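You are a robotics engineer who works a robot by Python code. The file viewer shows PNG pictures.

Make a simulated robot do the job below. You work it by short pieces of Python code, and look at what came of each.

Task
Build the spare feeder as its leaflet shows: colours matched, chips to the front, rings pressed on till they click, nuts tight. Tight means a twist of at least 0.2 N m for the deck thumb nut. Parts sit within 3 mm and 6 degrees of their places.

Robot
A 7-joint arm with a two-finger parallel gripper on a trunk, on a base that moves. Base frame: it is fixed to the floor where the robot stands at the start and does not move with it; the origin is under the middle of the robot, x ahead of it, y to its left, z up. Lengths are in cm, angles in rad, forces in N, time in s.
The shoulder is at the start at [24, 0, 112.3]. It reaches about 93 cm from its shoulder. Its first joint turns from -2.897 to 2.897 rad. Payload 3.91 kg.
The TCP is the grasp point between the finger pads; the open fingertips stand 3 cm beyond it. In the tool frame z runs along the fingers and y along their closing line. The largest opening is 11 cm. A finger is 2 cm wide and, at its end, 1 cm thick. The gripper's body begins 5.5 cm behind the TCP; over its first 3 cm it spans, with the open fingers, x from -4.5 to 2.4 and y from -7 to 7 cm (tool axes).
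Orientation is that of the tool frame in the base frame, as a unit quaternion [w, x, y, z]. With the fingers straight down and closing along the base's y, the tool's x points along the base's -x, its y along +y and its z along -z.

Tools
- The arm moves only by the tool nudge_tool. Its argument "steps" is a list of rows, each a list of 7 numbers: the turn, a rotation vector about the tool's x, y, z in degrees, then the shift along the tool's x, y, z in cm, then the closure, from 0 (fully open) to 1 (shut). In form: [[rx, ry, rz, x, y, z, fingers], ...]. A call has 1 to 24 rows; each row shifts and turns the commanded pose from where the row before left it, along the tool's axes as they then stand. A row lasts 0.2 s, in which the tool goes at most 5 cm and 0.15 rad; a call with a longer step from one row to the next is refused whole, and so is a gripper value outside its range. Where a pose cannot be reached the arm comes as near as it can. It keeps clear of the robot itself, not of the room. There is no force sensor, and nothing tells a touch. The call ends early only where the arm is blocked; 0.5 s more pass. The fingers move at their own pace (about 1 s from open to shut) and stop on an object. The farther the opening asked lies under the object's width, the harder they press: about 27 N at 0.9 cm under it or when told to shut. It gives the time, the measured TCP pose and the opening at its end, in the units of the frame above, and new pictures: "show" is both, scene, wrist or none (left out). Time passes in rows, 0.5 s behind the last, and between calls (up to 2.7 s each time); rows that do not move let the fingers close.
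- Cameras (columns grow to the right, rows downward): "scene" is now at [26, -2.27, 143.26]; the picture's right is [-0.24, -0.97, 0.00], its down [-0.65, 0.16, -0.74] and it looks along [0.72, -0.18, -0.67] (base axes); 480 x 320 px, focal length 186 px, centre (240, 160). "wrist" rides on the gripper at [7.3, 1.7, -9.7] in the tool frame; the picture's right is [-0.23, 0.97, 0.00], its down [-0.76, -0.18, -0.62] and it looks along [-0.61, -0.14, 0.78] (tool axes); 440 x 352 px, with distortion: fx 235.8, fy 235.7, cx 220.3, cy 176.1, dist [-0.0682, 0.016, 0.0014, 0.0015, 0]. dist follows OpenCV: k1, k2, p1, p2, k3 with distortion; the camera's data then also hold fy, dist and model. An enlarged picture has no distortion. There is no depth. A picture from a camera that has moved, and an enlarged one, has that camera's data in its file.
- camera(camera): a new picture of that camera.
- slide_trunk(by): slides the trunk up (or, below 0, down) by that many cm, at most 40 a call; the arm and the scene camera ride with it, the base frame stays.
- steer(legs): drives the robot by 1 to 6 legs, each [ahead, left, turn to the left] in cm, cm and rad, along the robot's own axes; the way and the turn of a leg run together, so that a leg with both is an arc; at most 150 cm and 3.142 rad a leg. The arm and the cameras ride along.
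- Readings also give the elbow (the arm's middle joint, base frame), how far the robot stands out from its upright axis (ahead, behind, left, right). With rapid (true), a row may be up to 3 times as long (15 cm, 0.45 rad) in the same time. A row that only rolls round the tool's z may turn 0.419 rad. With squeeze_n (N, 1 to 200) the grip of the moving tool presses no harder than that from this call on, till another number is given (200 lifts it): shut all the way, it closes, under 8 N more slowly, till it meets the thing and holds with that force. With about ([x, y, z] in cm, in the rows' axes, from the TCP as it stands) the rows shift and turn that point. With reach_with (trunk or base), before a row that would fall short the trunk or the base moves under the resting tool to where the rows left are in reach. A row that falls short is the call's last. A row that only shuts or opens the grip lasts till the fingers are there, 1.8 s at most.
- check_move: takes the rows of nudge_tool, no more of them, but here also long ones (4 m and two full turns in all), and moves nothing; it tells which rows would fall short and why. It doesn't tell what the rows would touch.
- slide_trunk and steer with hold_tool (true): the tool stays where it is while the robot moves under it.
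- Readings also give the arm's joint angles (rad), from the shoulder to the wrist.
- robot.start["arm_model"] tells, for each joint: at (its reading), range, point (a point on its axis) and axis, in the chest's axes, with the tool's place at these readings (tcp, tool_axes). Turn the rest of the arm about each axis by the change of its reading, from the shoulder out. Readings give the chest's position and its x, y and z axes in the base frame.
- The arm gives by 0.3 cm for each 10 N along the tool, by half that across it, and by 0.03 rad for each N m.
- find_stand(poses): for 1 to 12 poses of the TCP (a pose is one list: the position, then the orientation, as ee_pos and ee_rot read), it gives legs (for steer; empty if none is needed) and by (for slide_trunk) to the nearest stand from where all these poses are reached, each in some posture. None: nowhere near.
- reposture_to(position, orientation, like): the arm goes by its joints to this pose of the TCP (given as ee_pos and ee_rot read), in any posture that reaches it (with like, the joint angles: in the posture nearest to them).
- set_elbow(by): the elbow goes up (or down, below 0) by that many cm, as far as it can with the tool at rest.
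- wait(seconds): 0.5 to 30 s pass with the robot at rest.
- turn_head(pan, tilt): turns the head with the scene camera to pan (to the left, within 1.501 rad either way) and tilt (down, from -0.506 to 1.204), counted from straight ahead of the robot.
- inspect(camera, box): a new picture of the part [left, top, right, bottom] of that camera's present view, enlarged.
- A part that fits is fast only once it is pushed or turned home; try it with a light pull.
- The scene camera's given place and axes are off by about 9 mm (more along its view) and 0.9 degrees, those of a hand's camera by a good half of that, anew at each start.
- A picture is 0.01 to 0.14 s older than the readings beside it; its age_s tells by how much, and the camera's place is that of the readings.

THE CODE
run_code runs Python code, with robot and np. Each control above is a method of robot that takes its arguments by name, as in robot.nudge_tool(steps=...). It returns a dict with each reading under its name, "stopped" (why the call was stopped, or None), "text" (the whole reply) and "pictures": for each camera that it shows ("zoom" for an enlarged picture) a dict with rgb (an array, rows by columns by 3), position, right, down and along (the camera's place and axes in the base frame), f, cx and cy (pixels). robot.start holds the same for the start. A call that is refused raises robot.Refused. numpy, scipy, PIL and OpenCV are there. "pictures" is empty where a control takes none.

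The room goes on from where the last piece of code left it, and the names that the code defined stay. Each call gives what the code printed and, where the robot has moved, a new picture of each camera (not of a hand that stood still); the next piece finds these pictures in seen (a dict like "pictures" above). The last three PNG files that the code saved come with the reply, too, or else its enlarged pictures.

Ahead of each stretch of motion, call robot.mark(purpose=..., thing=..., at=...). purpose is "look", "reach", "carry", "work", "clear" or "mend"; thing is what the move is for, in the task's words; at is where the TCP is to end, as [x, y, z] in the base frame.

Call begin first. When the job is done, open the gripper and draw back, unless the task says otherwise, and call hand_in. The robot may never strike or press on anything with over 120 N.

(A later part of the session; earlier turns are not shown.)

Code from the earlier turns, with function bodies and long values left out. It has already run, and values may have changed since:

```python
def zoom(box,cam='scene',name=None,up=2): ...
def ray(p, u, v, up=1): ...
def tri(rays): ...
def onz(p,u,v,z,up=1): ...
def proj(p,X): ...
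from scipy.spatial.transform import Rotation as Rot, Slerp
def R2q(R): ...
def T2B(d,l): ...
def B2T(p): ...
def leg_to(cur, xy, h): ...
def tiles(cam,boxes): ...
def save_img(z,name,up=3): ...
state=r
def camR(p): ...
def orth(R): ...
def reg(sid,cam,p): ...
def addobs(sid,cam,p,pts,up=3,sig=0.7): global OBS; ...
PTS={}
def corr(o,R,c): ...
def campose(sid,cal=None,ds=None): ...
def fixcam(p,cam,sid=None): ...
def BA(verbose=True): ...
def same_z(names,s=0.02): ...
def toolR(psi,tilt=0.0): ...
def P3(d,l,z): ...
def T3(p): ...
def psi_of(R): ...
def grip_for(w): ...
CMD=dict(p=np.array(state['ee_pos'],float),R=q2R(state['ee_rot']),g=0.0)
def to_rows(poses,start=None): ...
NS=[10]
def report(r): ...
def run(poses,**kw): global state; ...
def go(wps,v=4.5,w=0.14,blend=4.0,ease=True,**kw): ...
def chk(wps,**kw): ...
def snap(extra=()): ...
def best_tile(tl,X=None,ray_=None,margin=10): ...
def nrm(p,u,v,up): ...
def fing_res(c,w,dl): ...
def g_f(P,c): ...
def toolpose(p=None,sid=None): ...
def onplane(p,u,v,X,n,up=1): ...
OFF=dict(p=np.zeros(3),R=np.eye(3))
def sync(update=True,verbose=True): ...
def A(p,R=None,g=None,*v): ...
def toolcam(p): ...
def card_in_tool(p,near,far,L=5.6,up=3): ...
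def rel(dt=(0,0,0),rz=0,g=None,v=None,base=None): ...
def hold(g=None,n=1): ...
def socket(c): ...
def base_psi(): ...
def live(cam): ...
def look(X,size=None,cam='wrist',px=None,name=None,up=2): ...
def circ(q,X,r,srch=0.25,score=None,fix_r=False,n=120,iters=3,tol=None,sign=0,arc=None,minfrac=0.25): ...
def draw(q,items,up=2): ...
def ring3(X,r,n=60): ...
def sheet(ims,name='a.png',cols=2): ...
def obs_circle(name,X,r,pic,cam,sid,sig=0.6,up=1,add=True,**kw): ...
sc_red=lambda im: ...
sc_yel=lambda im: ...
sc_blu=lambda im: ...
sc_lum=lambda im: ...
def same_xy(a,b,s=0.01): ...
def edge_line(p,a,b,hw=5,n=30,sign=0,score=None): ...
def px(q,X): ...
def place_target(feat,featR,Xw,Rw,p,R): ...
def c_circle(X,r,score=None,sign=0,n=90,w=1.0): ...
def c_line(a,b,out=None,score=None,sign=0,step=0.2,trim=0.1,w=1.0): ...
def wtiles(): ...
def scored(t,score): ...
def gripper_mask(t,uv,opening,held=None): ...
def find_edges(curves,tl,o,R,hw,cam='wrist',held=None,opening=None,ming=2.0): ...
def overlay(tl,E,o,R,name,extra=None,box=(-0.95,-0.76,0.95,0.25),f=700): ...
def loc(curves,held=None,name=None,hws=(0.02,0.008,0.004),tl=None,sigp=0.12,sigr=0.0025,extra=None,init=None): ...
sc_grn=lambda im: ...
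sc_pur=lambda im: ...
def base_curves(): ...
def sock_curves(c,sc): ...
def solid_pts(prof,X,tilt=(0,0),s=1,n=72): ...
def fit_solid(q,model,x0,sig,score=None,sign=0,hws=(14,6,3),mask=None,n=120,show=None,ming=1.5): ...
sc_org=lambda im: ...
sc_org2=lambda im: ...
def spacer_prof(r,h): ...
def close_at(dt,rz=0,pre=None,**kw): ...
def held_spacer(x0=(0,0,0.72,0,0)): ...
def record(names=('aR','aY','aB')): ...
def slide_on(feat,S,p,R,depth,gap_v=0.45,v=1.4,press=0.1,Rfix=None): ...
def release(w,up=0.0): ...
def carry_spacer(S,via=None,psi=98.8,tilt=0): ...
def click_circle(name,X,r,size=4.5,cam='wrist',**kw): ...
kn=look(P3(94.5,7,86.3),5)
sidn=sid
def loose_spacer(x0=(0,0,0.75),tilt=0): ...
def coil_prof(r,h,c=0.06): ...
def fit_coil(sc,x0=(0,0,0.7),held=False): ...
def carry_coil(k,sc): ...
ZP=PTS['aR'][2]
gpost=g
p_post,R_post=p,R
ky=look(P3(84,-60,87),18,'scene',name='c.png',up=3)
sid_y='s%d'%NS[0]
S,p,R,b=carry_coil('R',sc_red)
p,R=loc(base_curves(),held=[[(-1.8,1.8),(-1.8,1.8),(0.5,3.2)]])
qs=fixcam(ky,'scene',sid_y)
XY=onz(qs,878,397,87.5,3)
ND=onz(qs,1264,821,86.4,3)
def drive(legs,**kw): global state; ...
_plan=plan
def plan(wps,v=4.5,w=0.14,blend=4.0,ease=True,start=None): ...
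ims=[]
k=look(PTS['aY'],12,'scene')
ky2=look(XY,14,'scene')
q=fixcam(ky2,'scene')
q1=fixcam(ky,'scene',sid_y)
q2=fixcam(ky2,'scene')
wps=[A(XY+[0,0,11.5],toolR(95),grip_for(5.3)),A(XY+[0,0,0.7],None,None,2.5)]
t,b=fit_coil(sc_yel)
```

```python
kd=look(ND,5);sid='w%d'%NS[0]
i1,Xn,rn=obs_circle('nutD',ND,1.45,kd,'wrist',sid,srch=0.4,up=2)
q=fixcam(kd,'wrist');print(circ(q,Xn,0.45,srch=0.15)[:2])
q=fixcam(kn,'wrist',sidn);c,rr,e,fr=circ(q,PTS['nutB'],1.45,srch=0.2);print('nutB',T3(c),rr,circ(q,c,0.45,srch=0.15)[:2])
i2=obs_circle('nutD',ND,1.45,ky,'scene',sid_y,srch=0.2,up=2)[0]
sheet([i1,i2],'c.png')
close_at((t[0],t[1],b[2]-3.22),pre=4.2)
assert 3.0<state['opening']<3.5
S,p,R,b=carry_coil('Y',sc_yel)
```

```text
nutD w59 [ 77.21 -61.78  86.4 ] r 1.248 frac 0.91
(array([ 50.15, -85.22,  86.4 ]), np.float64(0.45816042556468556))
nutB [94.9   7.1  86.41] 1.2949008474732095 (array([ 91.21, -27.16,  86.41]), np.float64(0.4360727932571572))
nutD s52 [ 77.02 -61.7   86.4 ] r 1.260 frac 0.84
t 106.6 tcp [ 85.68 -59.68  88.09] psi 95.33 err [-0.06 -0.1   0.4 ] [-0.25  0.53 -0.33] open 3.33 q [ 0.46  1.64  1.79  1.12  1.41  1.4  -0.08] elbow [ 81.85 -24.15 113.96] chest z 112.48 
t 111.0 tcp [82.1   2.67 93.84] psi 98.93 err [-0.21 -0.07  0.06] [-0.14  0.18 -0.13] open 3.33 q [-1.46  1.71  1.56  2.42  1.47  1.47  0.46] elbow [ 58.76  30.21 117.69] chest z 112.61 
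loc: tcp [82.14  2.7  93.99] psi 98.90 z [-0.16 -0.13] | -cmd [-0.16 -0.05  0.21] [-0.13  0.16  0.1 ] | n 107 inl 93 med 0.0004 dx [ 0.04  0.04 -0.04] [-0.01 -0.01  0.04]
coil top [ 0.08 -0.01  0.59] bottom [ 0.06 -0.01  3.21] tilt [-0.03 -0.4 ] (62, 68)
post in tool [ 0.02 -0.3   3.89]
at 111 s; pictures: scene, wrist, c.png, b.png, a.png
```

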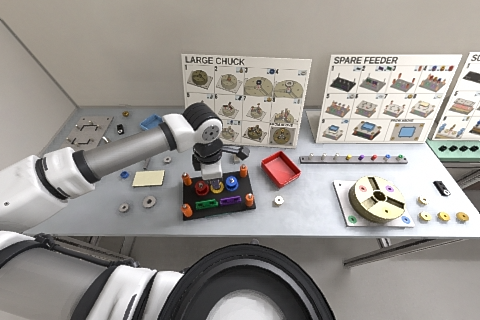

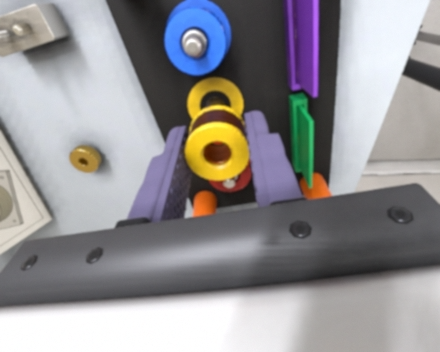

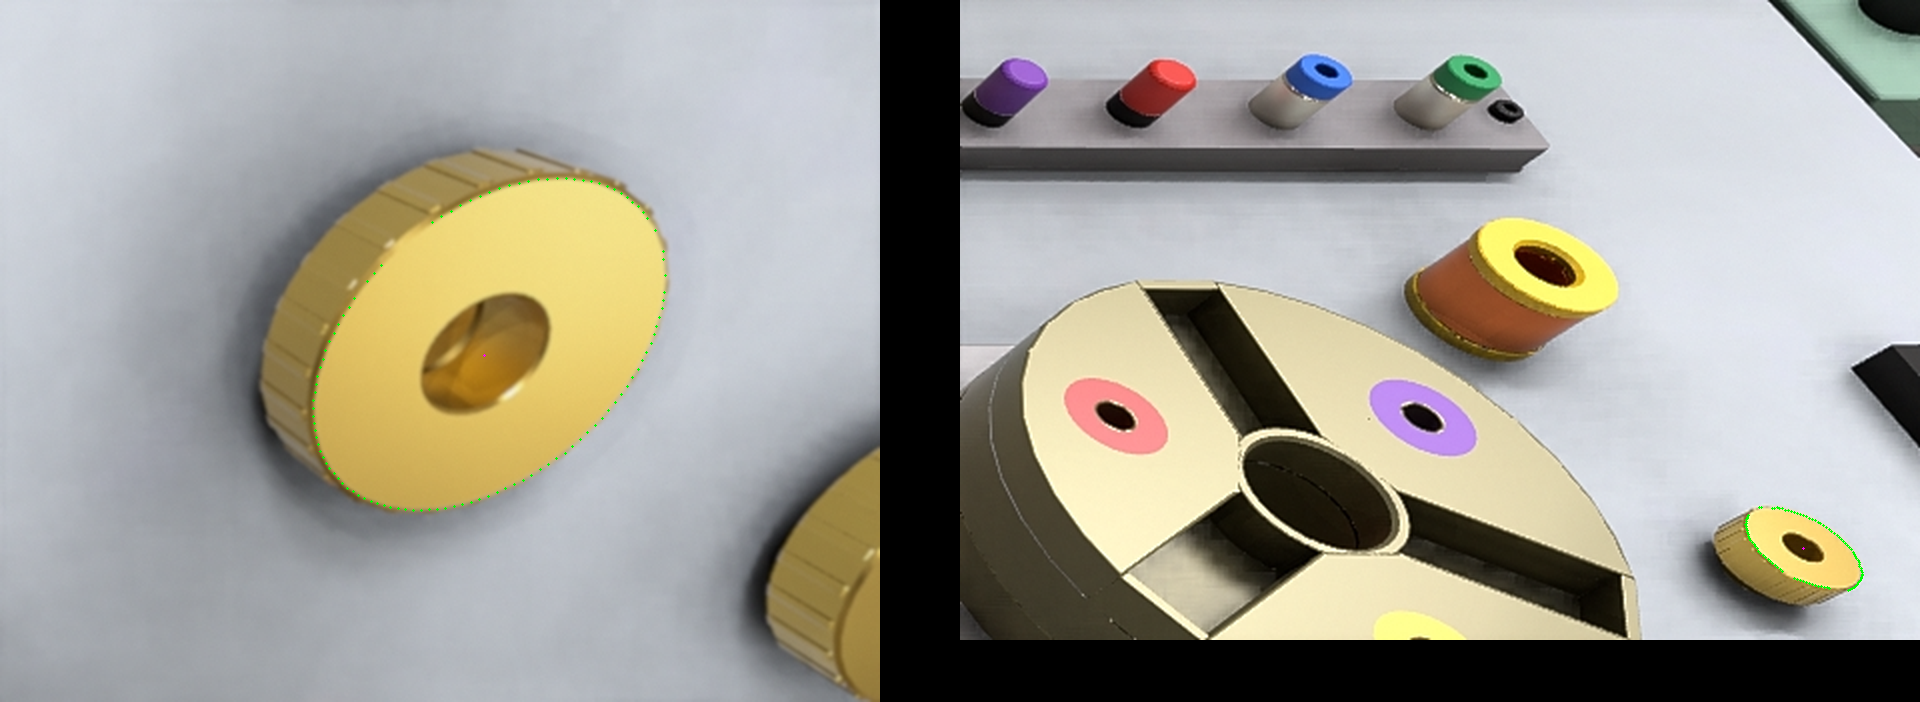

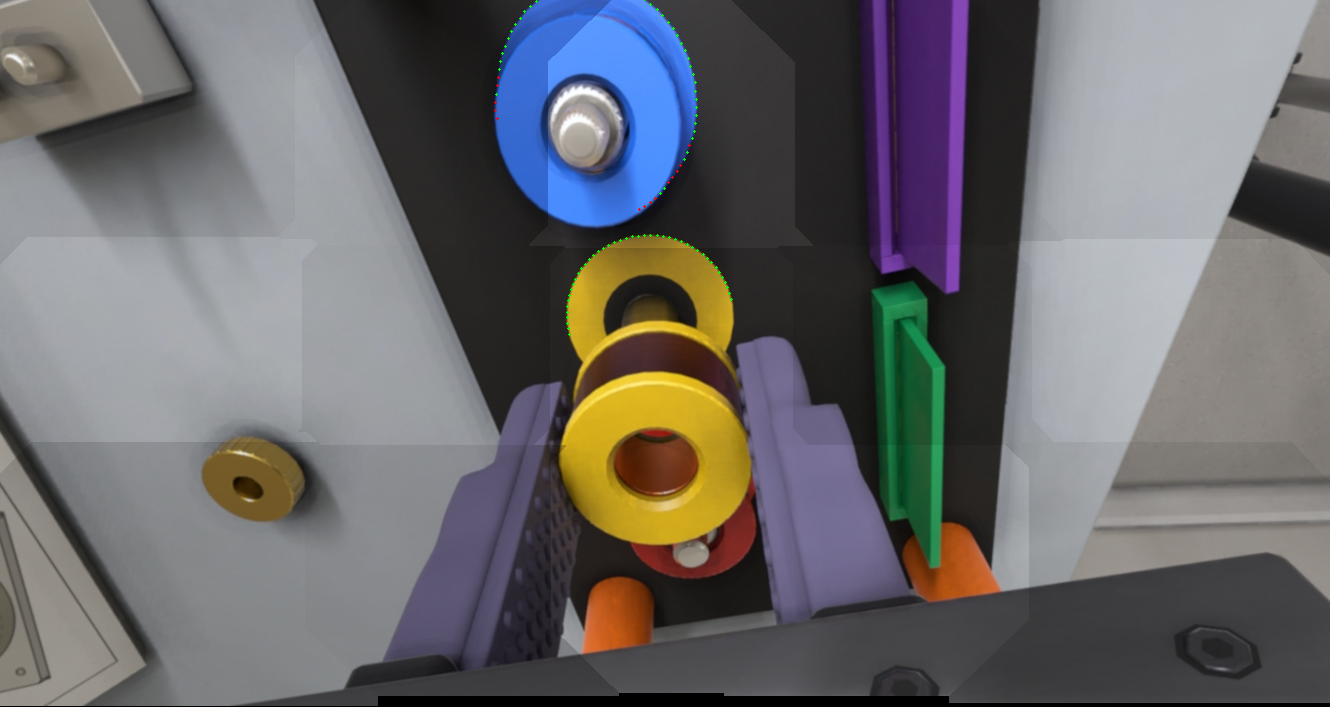

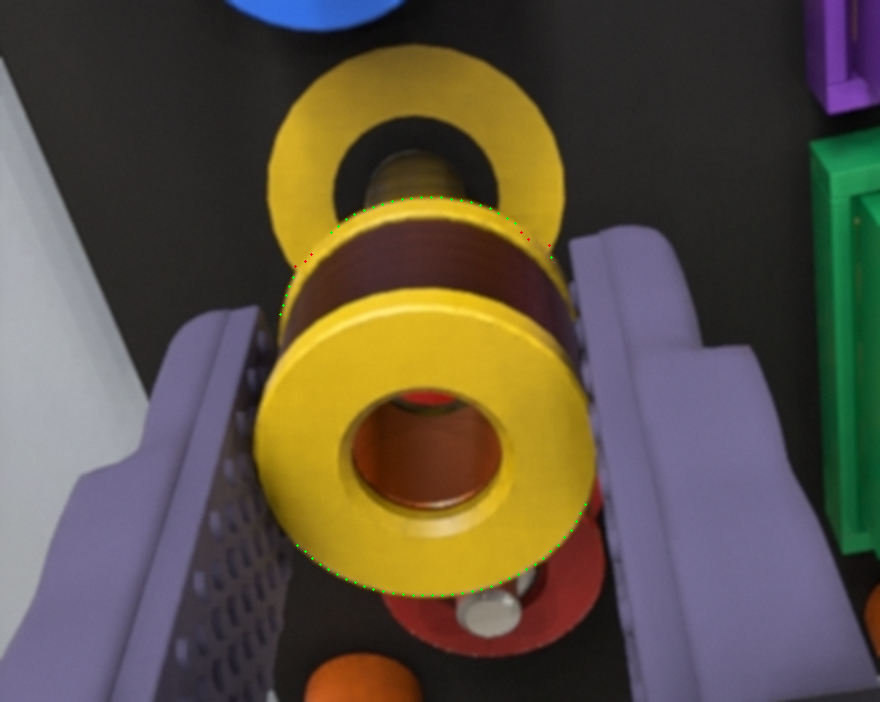

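```python
record(['aY']);sidk='w%d'%NS[0];kk=look(PTS['tB'],3)
slide_on(b,S,p,R,S[2]-ZP,v=0.7,press=0.05)
p,R=loc(base_curves(),held=[[(-1.8,1.8),(-1.8,1.8),(0.5,3.2)]]);print('bottom z',(p+R@b)[2],T3(p+R@b-S))
g=zoom([150,70,290,200],'wrist');sheet([draw(g,[]),draw(kk,[])],'b.png')
assert abs((p+R@b)[2]-ZP)<0.2
robot.mark(purpose='clear',thing='yellow coil',at=list(CMD['p']+[0,0,7]))
release(4.5)
OFF['p']=P3(-0.05,-0.05,0.2);OFF['R']=np.eye(3)
X=PTS['ring1'].copy()
robot.mark(purpose='reach',thing='ring',at=list(X+[0,0,2.05]))
go([(CMD['p']+[0,0,9.5],None,None,3),A(X+[0,0,12],toolR(97),None),A(X+[0,0,2.1],None,None,2.5)],blend=3.5)
g=zoom([160,80,280,180],'wrist',name='a.png',up=2);p,R=sync(False);print(R.T@(X-p))
```

```text
aY w61 [82.46  2.67 86.44] r 2.091 frac 0.65
shift [ 0.28  0.09 -0.68]
t 113.3 tcp [82.48  2.72 89.43] psi 98.93 err [-0.1  -0.11  0.04] [-0.14  0.18 -0.13] open 3.33 q [-1.44  1.65  1.69  2.41  1.6   1.43  0.45] elbow [ 59.34  30.22 114.96] chest z 112.74 
loc: tcp [82.45  2.81 89.67] psi 98.90 z [-0.25 -0.19] | -cmd [-0.14 -0.02  0.28] [-0.19  0.25  0.1 ] | n 74 inl 63 med 0.0004 dx [ 0.1   0.04 -0.12] [0.   0.   0.04]
bottom z 86.46052185902522 [ 0.02  0.02 -3.64]
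t 114.0 tcp [82.49  2.71 89.42] psi 98.93 err [-0.09 -0.12  0.03] [-0.14  0.18 -0.13] open 4.5 q [-1.44  1.65  1.69  2.4   1.6   1.43  0.45] elbow [ 59.34  30.22 114.96] chest z 112.75 
t 117.2 tcp [76.05 30.66 88.04] psi 97.37 err [-0.07 -0.2  -0.1 ] [-0.05  0.25 -0.37] open 4.5 q [-1.99  1.54  1.65  2.04  1.63  1.51  1.38] elbow [ 39.73  29.43 110.91] chest z 112.26 
cam-tcp [75.94 30.85 88.28] psi 97.30 zaxis(deg) [ 0.07 -0.21] | minus cmd [-0.18 -0.02  0.15] [-0.21 -0.07  0.3 ]
[ 0.04 -0.12  2.05]
at 117 s; pictures: scene, wrist, b.png, a.png
```

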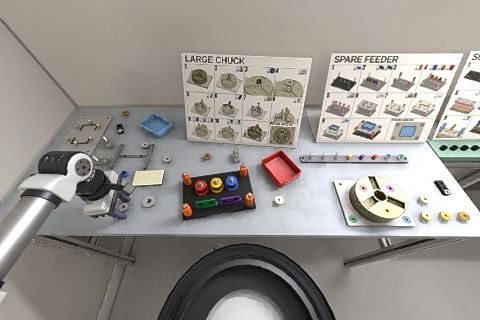

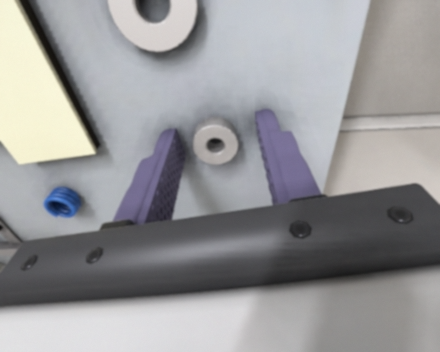

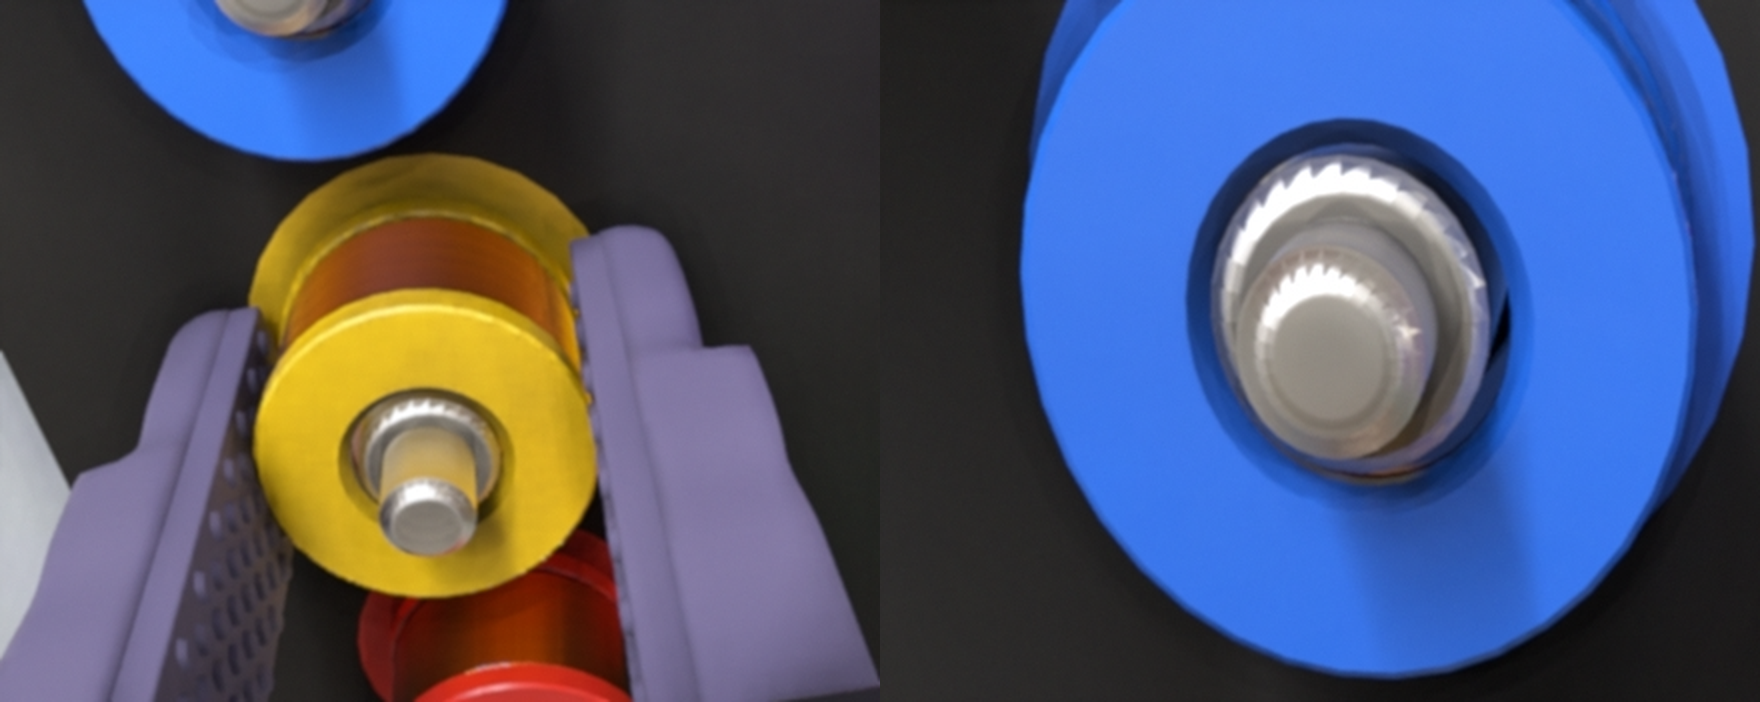

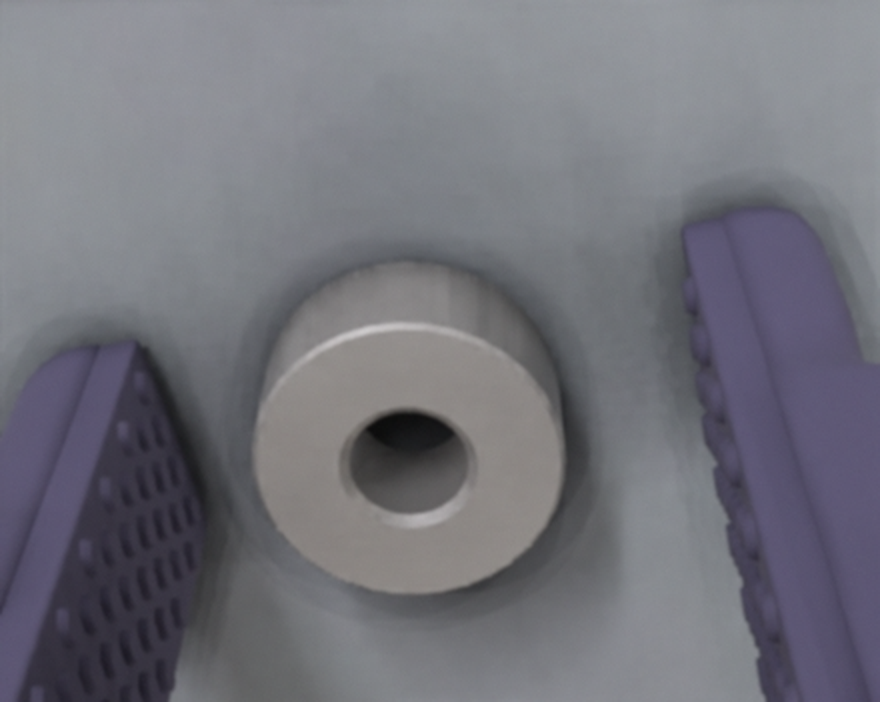

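```python
addobs(sidk,'wrist',kk,dict(tB=(1328-880,362)),up=2)
sc_warm=lambda im:3*(im[...,0]-im[...,2])
q=toolcam(g)
x=fit_solid(q,lambda x:solid_pts(coil_prof(x[3],x[4],0.03),x[:3]),[0.04,-0.12,2.05,1.3,1.3],[1,1,0.001,0.3,1],sc_warm,-1,ming=1)
print(x,fit_solid.q);im1=fit_solid.img
print(circ(q,x[:3],0.55,srch=0.06)[:2],circ(q,x[:3],1.28,srch=0.1)[:2])
g2=zoom([0,60,120,170],'wrist');gpad=g2;sidpad='w%d'%NS[0]
sheet([im1,draw(g2,[])])
# pin and shoulder of the post
qq=toolcam(gpost);S=R_post.T@(PTS['tB']-p_post);print('tip',S,circ(qq,S,0.3,srch=0.05)[:2])
for z in(0.9,1.0,1.1,1.2):print(z,onz(qq,378,283,S[2]+z,2),onz(qq,236,385,S[2]+z,2),onz(qq,521,392,S[2]+z,2),onz(qq,381,316,S[2]+z,2))
print(onz(qq,269,510,S[2]+0.15,2),onz(qq,487,515,S[2]+0.15,2))
```

```text
[-0.22 -0.21  2.05  1.31  1.22] (113, 120)
(array([-0.23, -0.19,  2.05]), np.float64(0.560651793768406)) (array([-0.18, -0.2 ,  2.05]), np.float64(1.303763008839189))
tip [ 0.01 -0.01 -0.54] (array([-0.02, -0.03, -0.54]), np.float64(0.3293961934720593))
0.9 [0.63 0.12 0.36] [ 0.26 -0.6   0.36] [-0.03  0.59  0.36] [0.47 0.09 0.36]
1.0 [0.57 0.1  0.46] [ 0.2  -0.62  0.46] [-0.1   0.58  0.46] [0.41 0.08 0.46]
1.1 [0.51 0.08 0.56] [ 0.14 -0.65  0.56] [-0.17  0.57  0.56] [0.35 0.06 0.56]
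1.2 [0.45 0.07 0.66] [ 0.07 -0.67  0.66] [-0.24  0.56  0.66] [0.29 0.04 0.66]
[ 0.12 -0.45 -0.39] [-0.1   0.42 -0.39]
at 117 s; pictures: a.png
```

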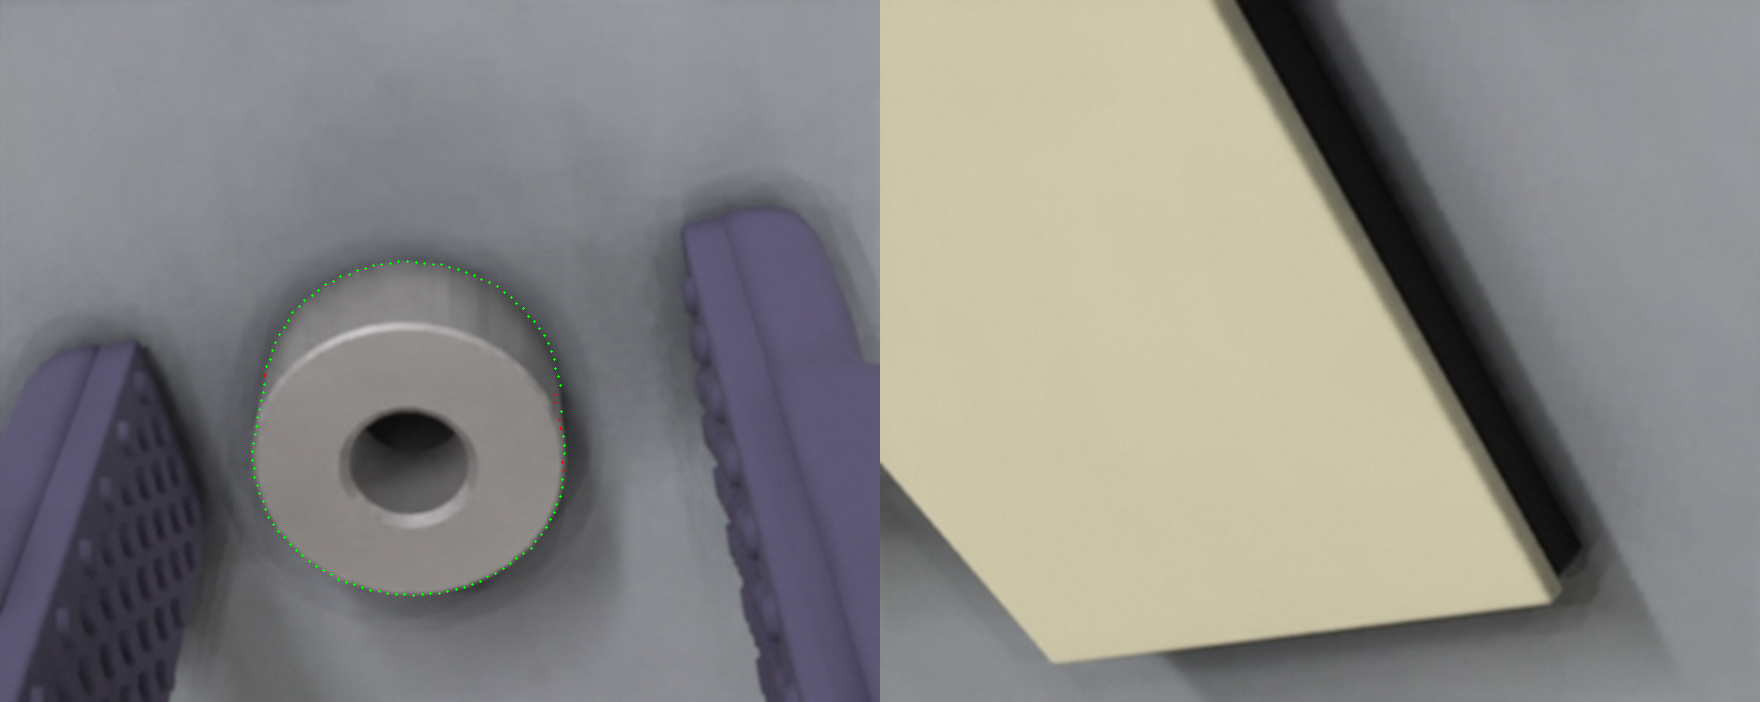

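```python
addobs(sidpad,'wrist',gpad,dict(padFL=(1550-880,602),padBL=(1054-880,663)),up=2);addobs(sidpad,'wrist',g,dict(ring1=tuple(px(q,[-0.22,-0.2,2.05]))),up=1)
def fit_ring(x0=(0,0,2.2),held=False,zs=0.15):
    g=zoom([160,80,280,180],'wrist');q=toolcam(g)
    if not held:
        x=fit_solid(q,lambda x:solid_pts(coil_prof(1.302,1.21,0.03),x[:3]),x0,[1,1,zs],sc_warm,-1,hws=(22,8,3),ming=1);x=np.r_[x,0,0]
    else:
        mask=lambda P,N:gripper_mask(g,P+N*3,state['opening'])&(np.abs(N[:,0])>0.75)
        x=fit_solid(q,lambda x:solid_pts(coil_prof(1.302,1.21,0.03),x[:3],x[3:]),[*x0,0,0],[0.5,0.05,zs,0.003,0.02],None,0,hws=(10,5,3),mask=mask,ming=2)
    b=x[:3]+Rot.from_rotvec([x[3],x[4],0]).apply([0,0,1.21]);print('ring top',x[:3],'bottom',b,'tilt',np.degrees(x[3:]),fit_solid.q);save_img(fit_solid.img,'a.png',1);return x[:3],b
close_at((-0.17,-0.2,-0.22),pre=3.4)
assert 2.2<state['opening']<2.7
RH=[[(-1.4,1.4),(-1.4,1.4),(2.1,3.5)]]
def carry_ring(k):
    S=PTS['t'+k];OFF['p']=P3(-0.14,-0.04,0.22);OFF['R']=np.eye(3)
    robot.mark(purpose='carry',thing='ring',at=list(S+[0,0,2.4]))
    h=CMD['p'].copy();h[2]=98.2
    go([(h,None,None,3.5),A(np.r_[S[:2],98.5],toolR(98.8)),A(S+[0,0,3.95],None,None,2)],blend=3.2)
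    p,R=loc(base_curves(),name='b.png',held=RH);t,b=fit_ring((0,0,2.2),True);print('post in tool',R.T@(S-p));return S,p,R,b
S,p,R,b=carry_ring('R')
```

```text
t 118.0 tcp [76.05 31.02 88.39] psi 97.37 err [-0.24 -0.04  0.03] [-0.05  0.25 -0.37] open 2.5 q [-1.98  1.54  1.65  2.03  1.62  1.51  1.39] elbow [ 39.87  29.48 110.95] chest z 112.25 
t 120.7 tcp [81.84  7.38 93.84] psi 98.77 err [ 0.02 -0.11  0.02] [-0.39  0.12  0.03] open 2.43 q [-1.58  1.68  1.56  2.38  1.48  1.5   0.61] elbow [ 54.42  30.86 116.61] chest z 112.69 
loc: tcp [81.8   7.43 93.95] psi 98.75 z [-0.26 -0.17] | -cmd [-0.03 -0.05  0.13] [-0.17  0.26 -0.05] | n 108 inl 97 med 0.0004 dx [-0.06  0.01 -0.01] [ 0.   -0.03 -0.01]
ring top [ 0.06 -0.    2.34] bottom [ 0.06 -0.01  3.55] tilt [0.   0.22] (70, 73)
post in tool [-0.04  0.09  3.86]
at 121 s; pictures: scene, wrist, b.png, a.png
```

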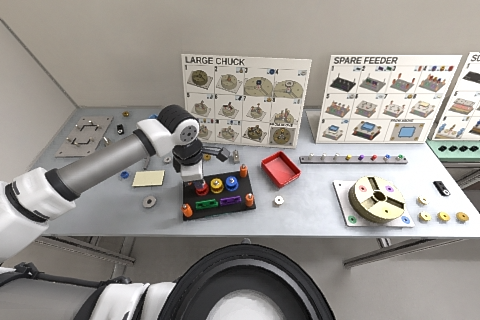

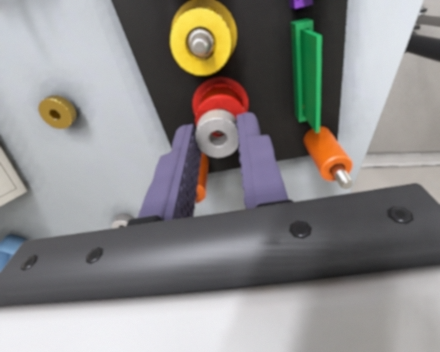

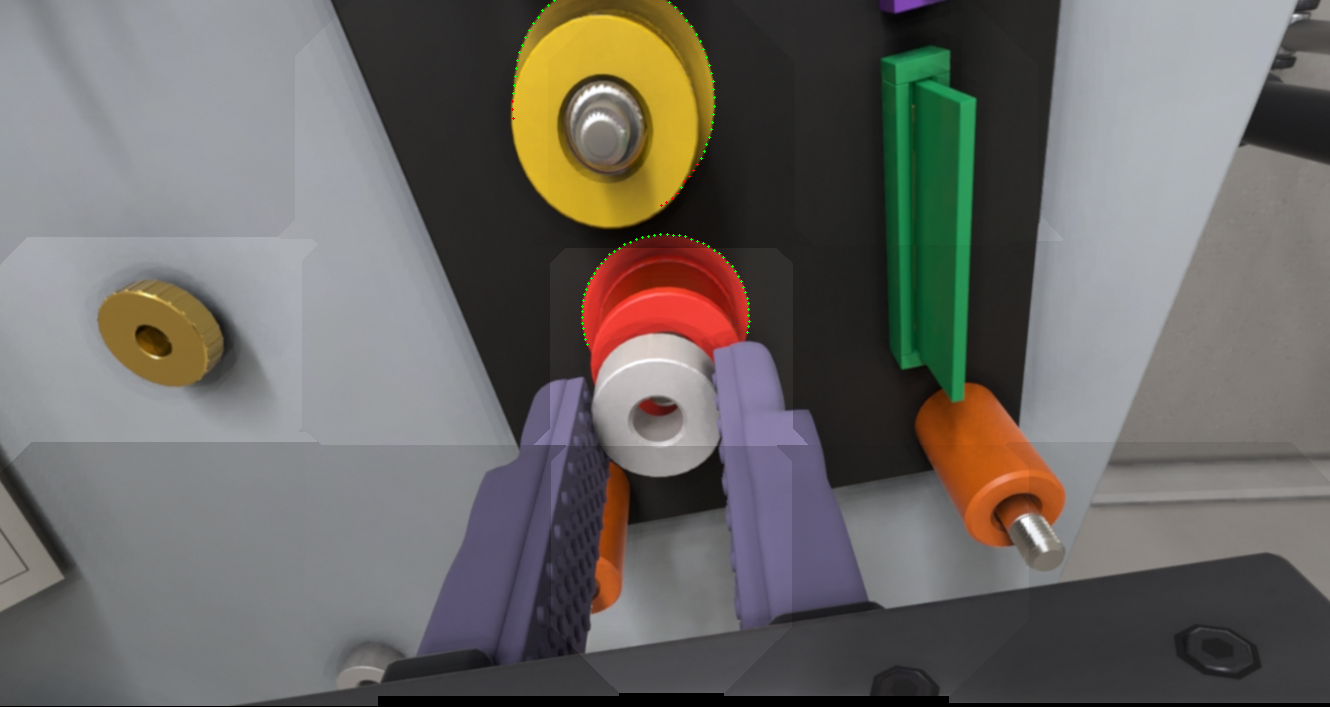

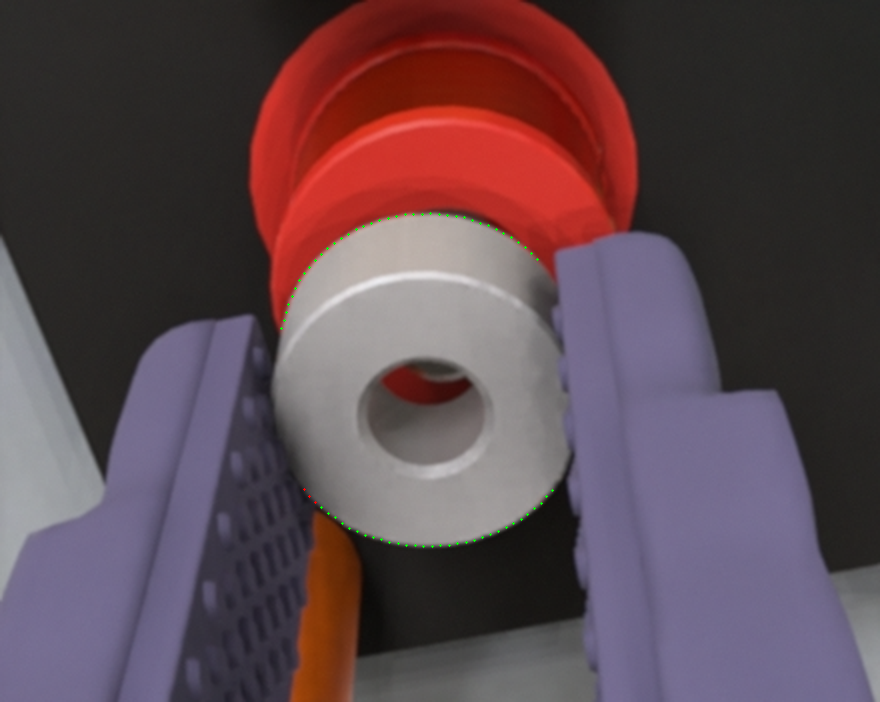

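```python
b=np.array([0.08,0,3.52])
robot.mark(purpose='work',thing='ring',at=list(S+[0,0,2.5]))
d=S-(p+R@b);gap=-d[2];p0=CMD['p']+[d[0],d[1],0];print(gap)
run([(p0-[0,0,z],CMD['R'],1) for z in(0.08,gap*0.7,gap+0.2,gap+0.55,gap+0.9,gap+1.2)])
p,R=loc(base_curves(),held=RH);t,b2=fit_ring((0.06,0,2.34),True);print('ring bottom z',(p+R@b)[2],(p+R@b2)[2])
```

```text
0.3370328658091921
t 122.1 tcp [81.69  7.43 92.57] psi 98.84 err [-0.03 -0.16  0.28] [-0.23  0.11 -0.04] open 2.39 q [-1.58  1.67  1.6   2.39  1.52  1.48  0.61] elbow [ 54.45  30.73 115.99] chest z 112.69 
loc: tcp [81.66  7.54 92.62] psi 98.81 z [-0.14 -0.05] | -cmd [-0.05 -0.05  0.33] [-0.05  0.14  0.01] | n 94 inl 82 med 0.0004 dx [-0.02  0.05 -0.12] [ 0.   -0.02  0.  ]
ring top [ 0.07 -0.01  2.34] bottom [ 0.08 -0.01  3.55] tilt [0.01 0.29] (68, 71)
ring bottom z 89.1009367553372 89.0738301467454
at 122 s; pictures: scene, wrist, a.png
```

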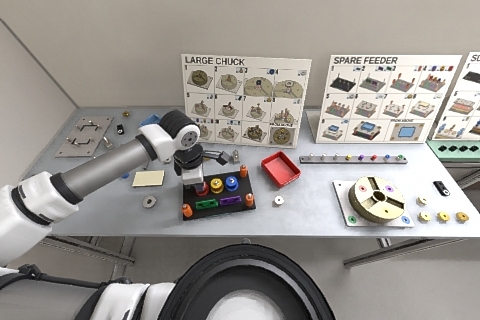

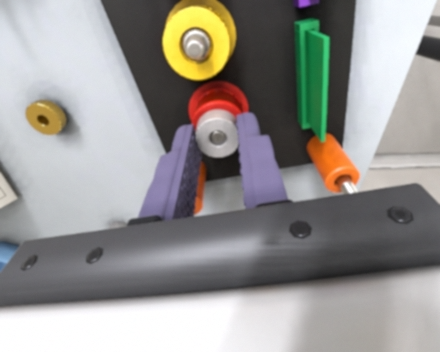

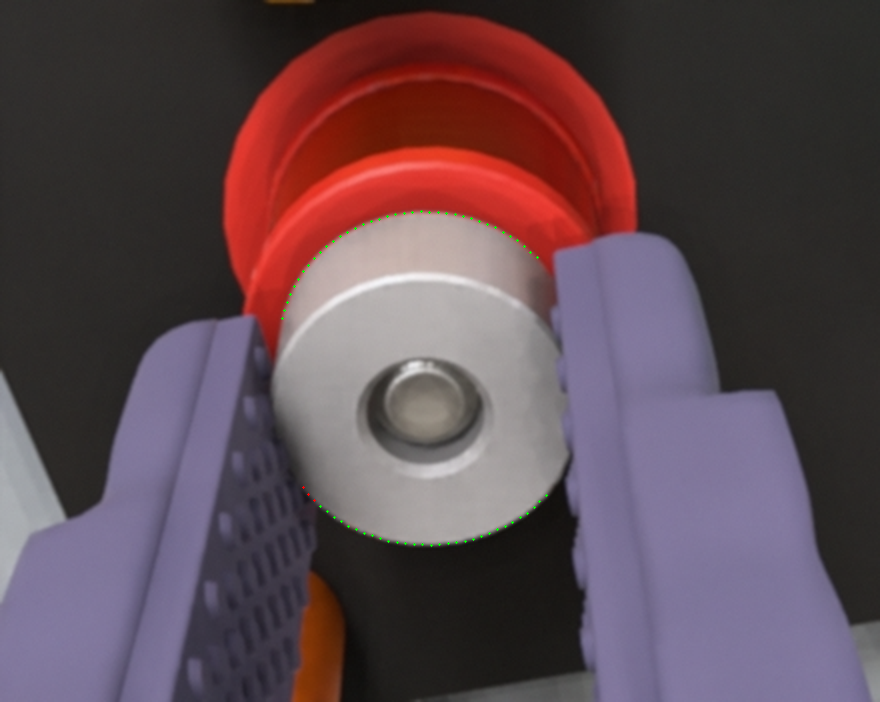

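```python
p0=CMD['p'].copy();pz0=p[2]
run([(p0-[0,0,z],CMD['R'],1) for z in(0.3,0.55)])
p,R=loc(base_curves(),held=RH);t,b2=fit_ring((0.06,0,2.34),True);print('ring bottom z',(p+R@b2)[2]);i1=fit_solid.img
run([(p0+[0,0,z],CMD['R'],1) for z in(-0.1,0.25,0.42)])
p,R=loc(base_curves(),held=RH);t,b2=fit_ring((0.06,0,2.34),True);print('ring bottom z',(p+R@b2)[2]);sheet([i1,fit_solid.img])
```

```text
t 122.8 tcp [81.72  7.44 92.33] psi 99.00 err [ 0.01 -0.15  0.59] [ 0.18  0.14 -0.2 ] open 2.42 q [-1.58  1.66  1.6   2.39  1.53  1.48  0.61] elbow [ 54.46  31.   115.73] chest z 112.6 
loc: tcp [81.67  7.53 92.48] psi 98.90 z [ 0.04 -0.  ] | -cmd [-0.05 -0.06  0.74] [-0.   -0.04  0.1 ] | n 95 inl 84 med 0.0004 dx [ 0.02  0.07 -0.13] [ 0. -0.  0.]
ring top [ 0.08 -0.01  2.21] bottom [ 0.08 -0.01  3.42] tilt [0.01 0.05] (69, 72)
ring bottom z 89.0645436947172
t 123.5 tcp [81.78  7.49 92.77] psi 99.00 err [ 0.07 -0.1   0.06] [ 0.11  0.23 -0.2 ] open 2.43 q [-1.59  1.67  1.59  2.39  1.52  1.48  0.61] elbow [ 53.88  31.29 116.24] chest z 112.61 
loc: tcp [81.59  7.55 92.89] psi 99.05 z [ 0.11 -0.07] | -cmd [-0.12 -0.04  0.18] [-0.07 -0.11  0.25] | n 95 inl 82 med 0.0004 dx [-0.01  0.05 -0.09] [-0.   -0.03  0.04]
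ring top [ 0.08 -0.01  2.2 ] bottom [ 0.08 -0.01  3.41] tilt [0.01 0.07] (69, 72)
ring bottom z 89.47933425722252
at 124 s; pictures: scene, wrist, a.png
```

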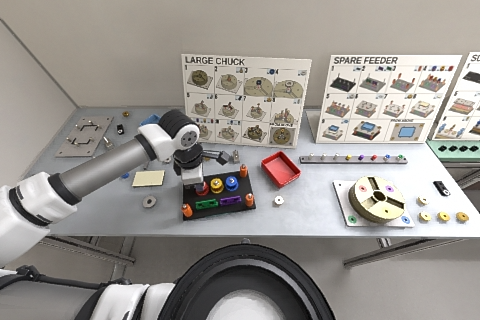

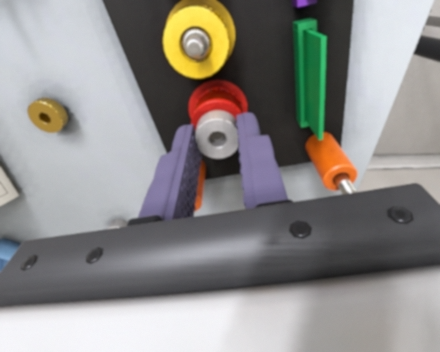

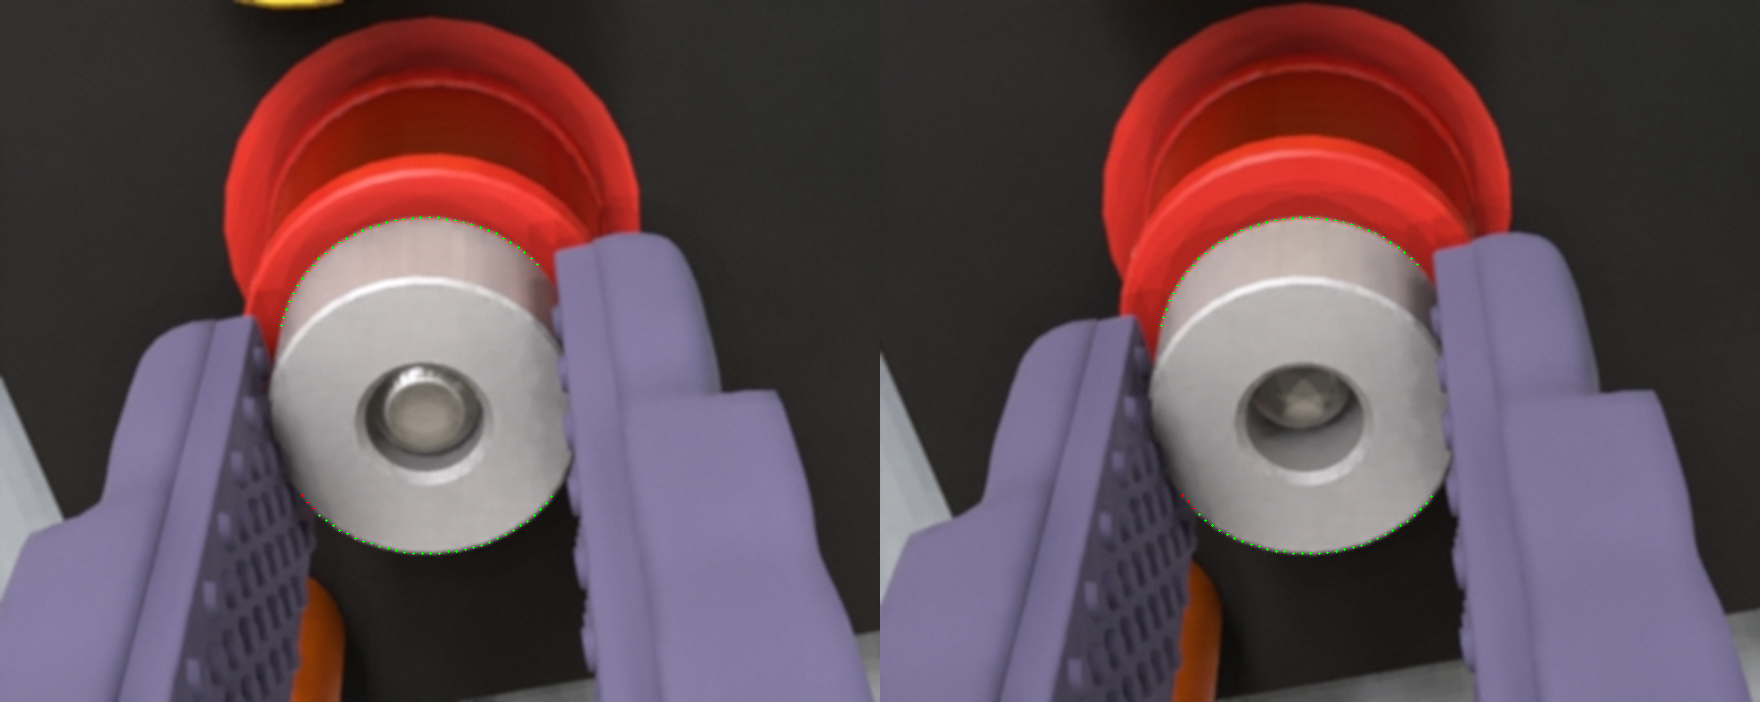

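```python
robot.mark(purpose='work',thing='ring',at=list(S+[0,0,2.35]))
p0=CMD['p'].copy();zc=p0[2]
def zrows(zs,g=None,p0=None):
    p0=CMD['p'] if p0 is None else p0
    return [(np.r_[p0[:2],z],CMD['R'],CMD['g'] if g is None else g) for z in zs]
run(zrows([93.2,93.55,93.55,93.2,92.7,92.2,91.85,91.65,91.65]))
p,R=loc(base_curves(),held=RH);t,b2=fit_ring((0.06,0,2.2),True);print('ring bottom z',(p+R@b2)[2]);i1=fit_solid.img;zseat=p[2]
run(zrows([92.1,zseat-0.15+0.14]))
p,R=loc(base_curves(),held=RH);t,b2=fit_ring((0.06,0,2.2),True);print('ring bottom z',(p+R@b2)[2]);sheet([i1,fit_solid.img])
```

```text
t 125.4 tcp [81.69  7.51 92.3 ] psi 99.09 err [-0.03 -0.08  0.65] [ 0.36  0.29 -0.29] open 2.39 q [-1.58  1.66  1.59  2.39  1.52  1.48  0.61] elbow [ 54.29  31.23 115.5 ] chest z 112.33 
loc: tcp [81.64  7.53 92.47] psi 99.10 z [ 0.34 -0.09] | -cmd [-0.07 -0.06  0.82] [-0.09 -0.34  0.3 ] | n 93 inl 82 med 0.0004 dx [ 0.06 -0.03 -0.04] [0.02 0.01 0.03]
ring top [ 0.08 -0.01  2.17] bottom [ 0.08 -0.01  3.38] tilt [ 0.   -0.04] (67, 70)
ring bottom z 89.08842061458587
t 126.3 tcp [81.65  7.61 92.51] psi 99.09 err [-0.06  0.02  0.05] [ 0.11  0.23 -0.29] open 2.39 q [-1.59  1.67  1.58  2.39  1.51  1.49  0.61] elbow [ 53.99  30.85 115.64] chest z 112.3 
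loc: tcp [81.62  7.57 92.62] psi 99.02 z [ 0.08 -0.18] | -cmd [-0.1  -0.02  0.17] [-0.18 -0.08  0.22] | n 95 inl 85 med 0.0004 dx [ 0.01 -0.01 -0.  ] [ 0.01 -0.01  0.02]
ring top [ 0.08 -0.01  2.16] bottom [ 0.08 -0.01  3.37] tilt [ 0.   -0.05] (67, 70)
ring bottom z 89.25566389179338
at 126 s; pictures: scene, wrist, a.png
```

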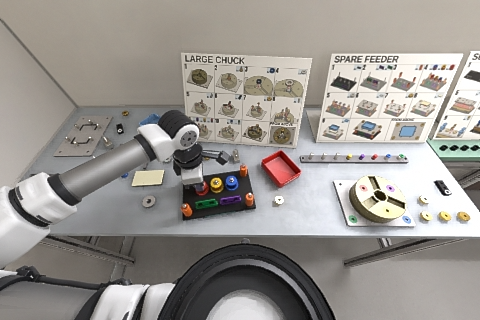

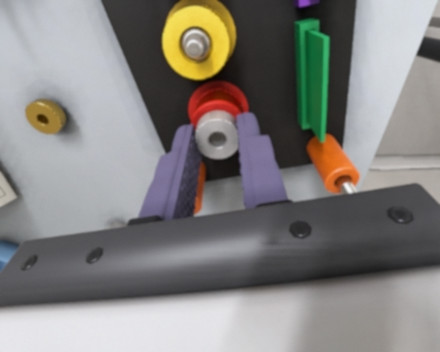

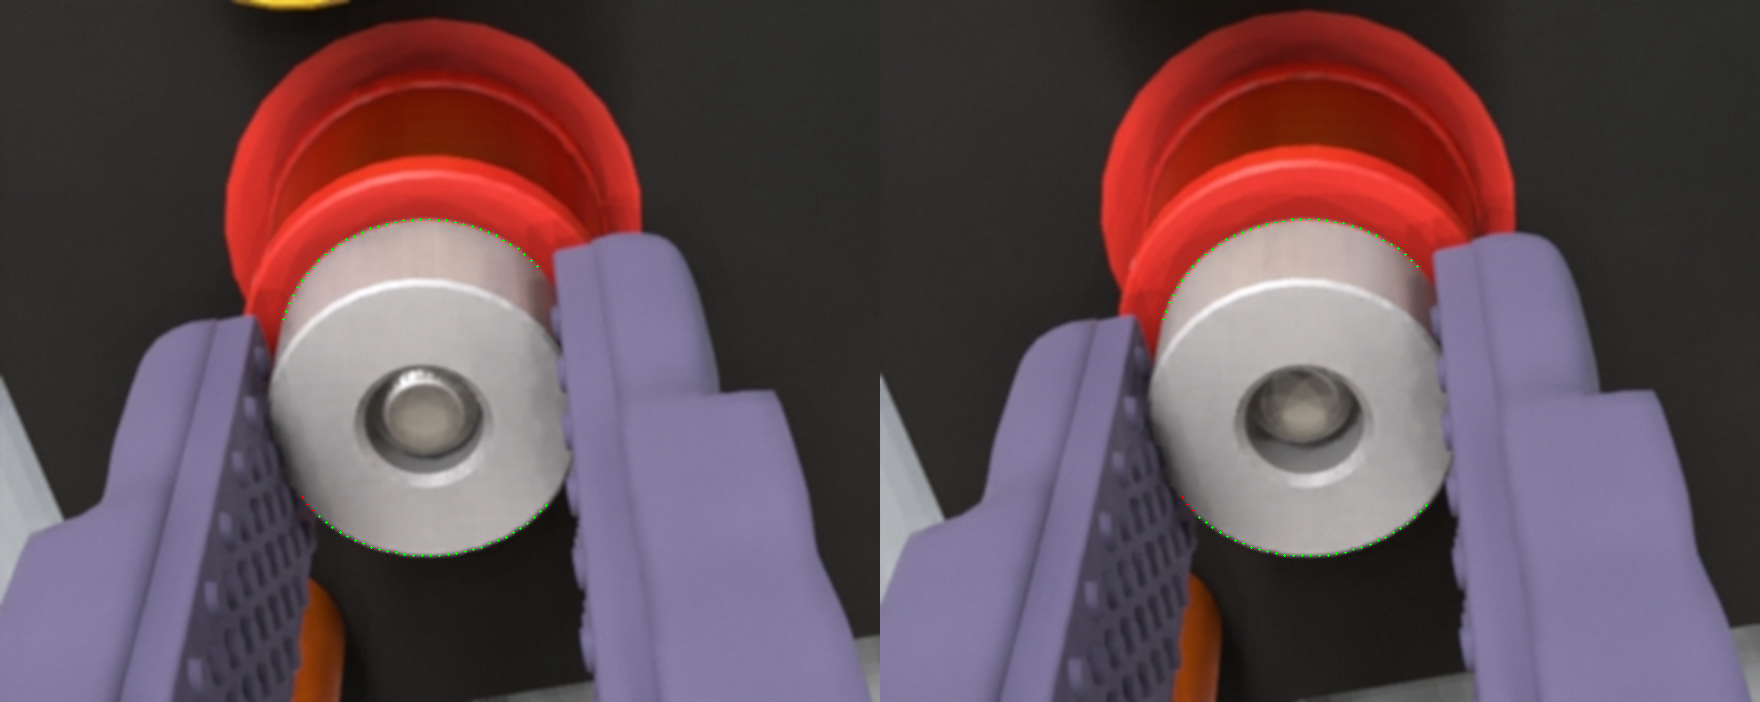

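```python
robot.mark(purpose='work',thing='ring',at=list(S+[0,0,3.2]))
run(zrows([92.3])+zrows([92.3],grip_for(3.2)))
run(zrows([93.0,93.6])+zrows([93.6],grip_for(1.1)))
g=zoom([160,80,280,180],'wrist');i0=draw(g,[])
run(zrows([93.15,92.6,92.05,91.5,91.5]))
p,R=loc(base_curves(),held=RH)
g=zoom([160,80,280,180],'wrist');sheet([i0,draw(g,[])])
```

```text
t 127.1 tcp [81.7   7.6  92.41] psi 98.93 err [-0.02  0.01  0.11] [ 0.02  0.16 -0.13] open 3.21 q [-1.59  1.67  1.59  2.39  1.52  1.49  0.61] elbow [ 54.07  30.79 115.4 ] chest z 112.32 
t 128.6 tcp [81.52  7.6  93.72] psi 98.93 err [-0.2   0.01  0.12] [ 0.02  0.16 -0.13] open 1.1 q [-1.59  1.68  1.55  2.39  1.48  1.5   0.61] elbow [ 54.04  31.02 116.43] chest z 112.32 
t 129.7 tcp [81.59  7.4  93.48] psi 99.00 err [-0.12 -0.19  1.98] [ 0.34  0.13 -0.2 ] open 1.1 q [-1.59  1.67  1.57  2.39  1.5   1.49  0.61] elbow [ 54.19  30.92 116.05] chest z 112.48 
loc: tcp [81.5   7.54 93.41] psi 98.93 z [ 0.34 -0.02] | -cmd [-0.21 -0.05  1.91] [-0.02 -0.34  0.13] | n 102 inl 90 med 0.0004 dx [ 0.    0.05 -0.07] [-0.01 -0.01  0.01]
at 130 s; pictures: scene, wrist, a.png
```

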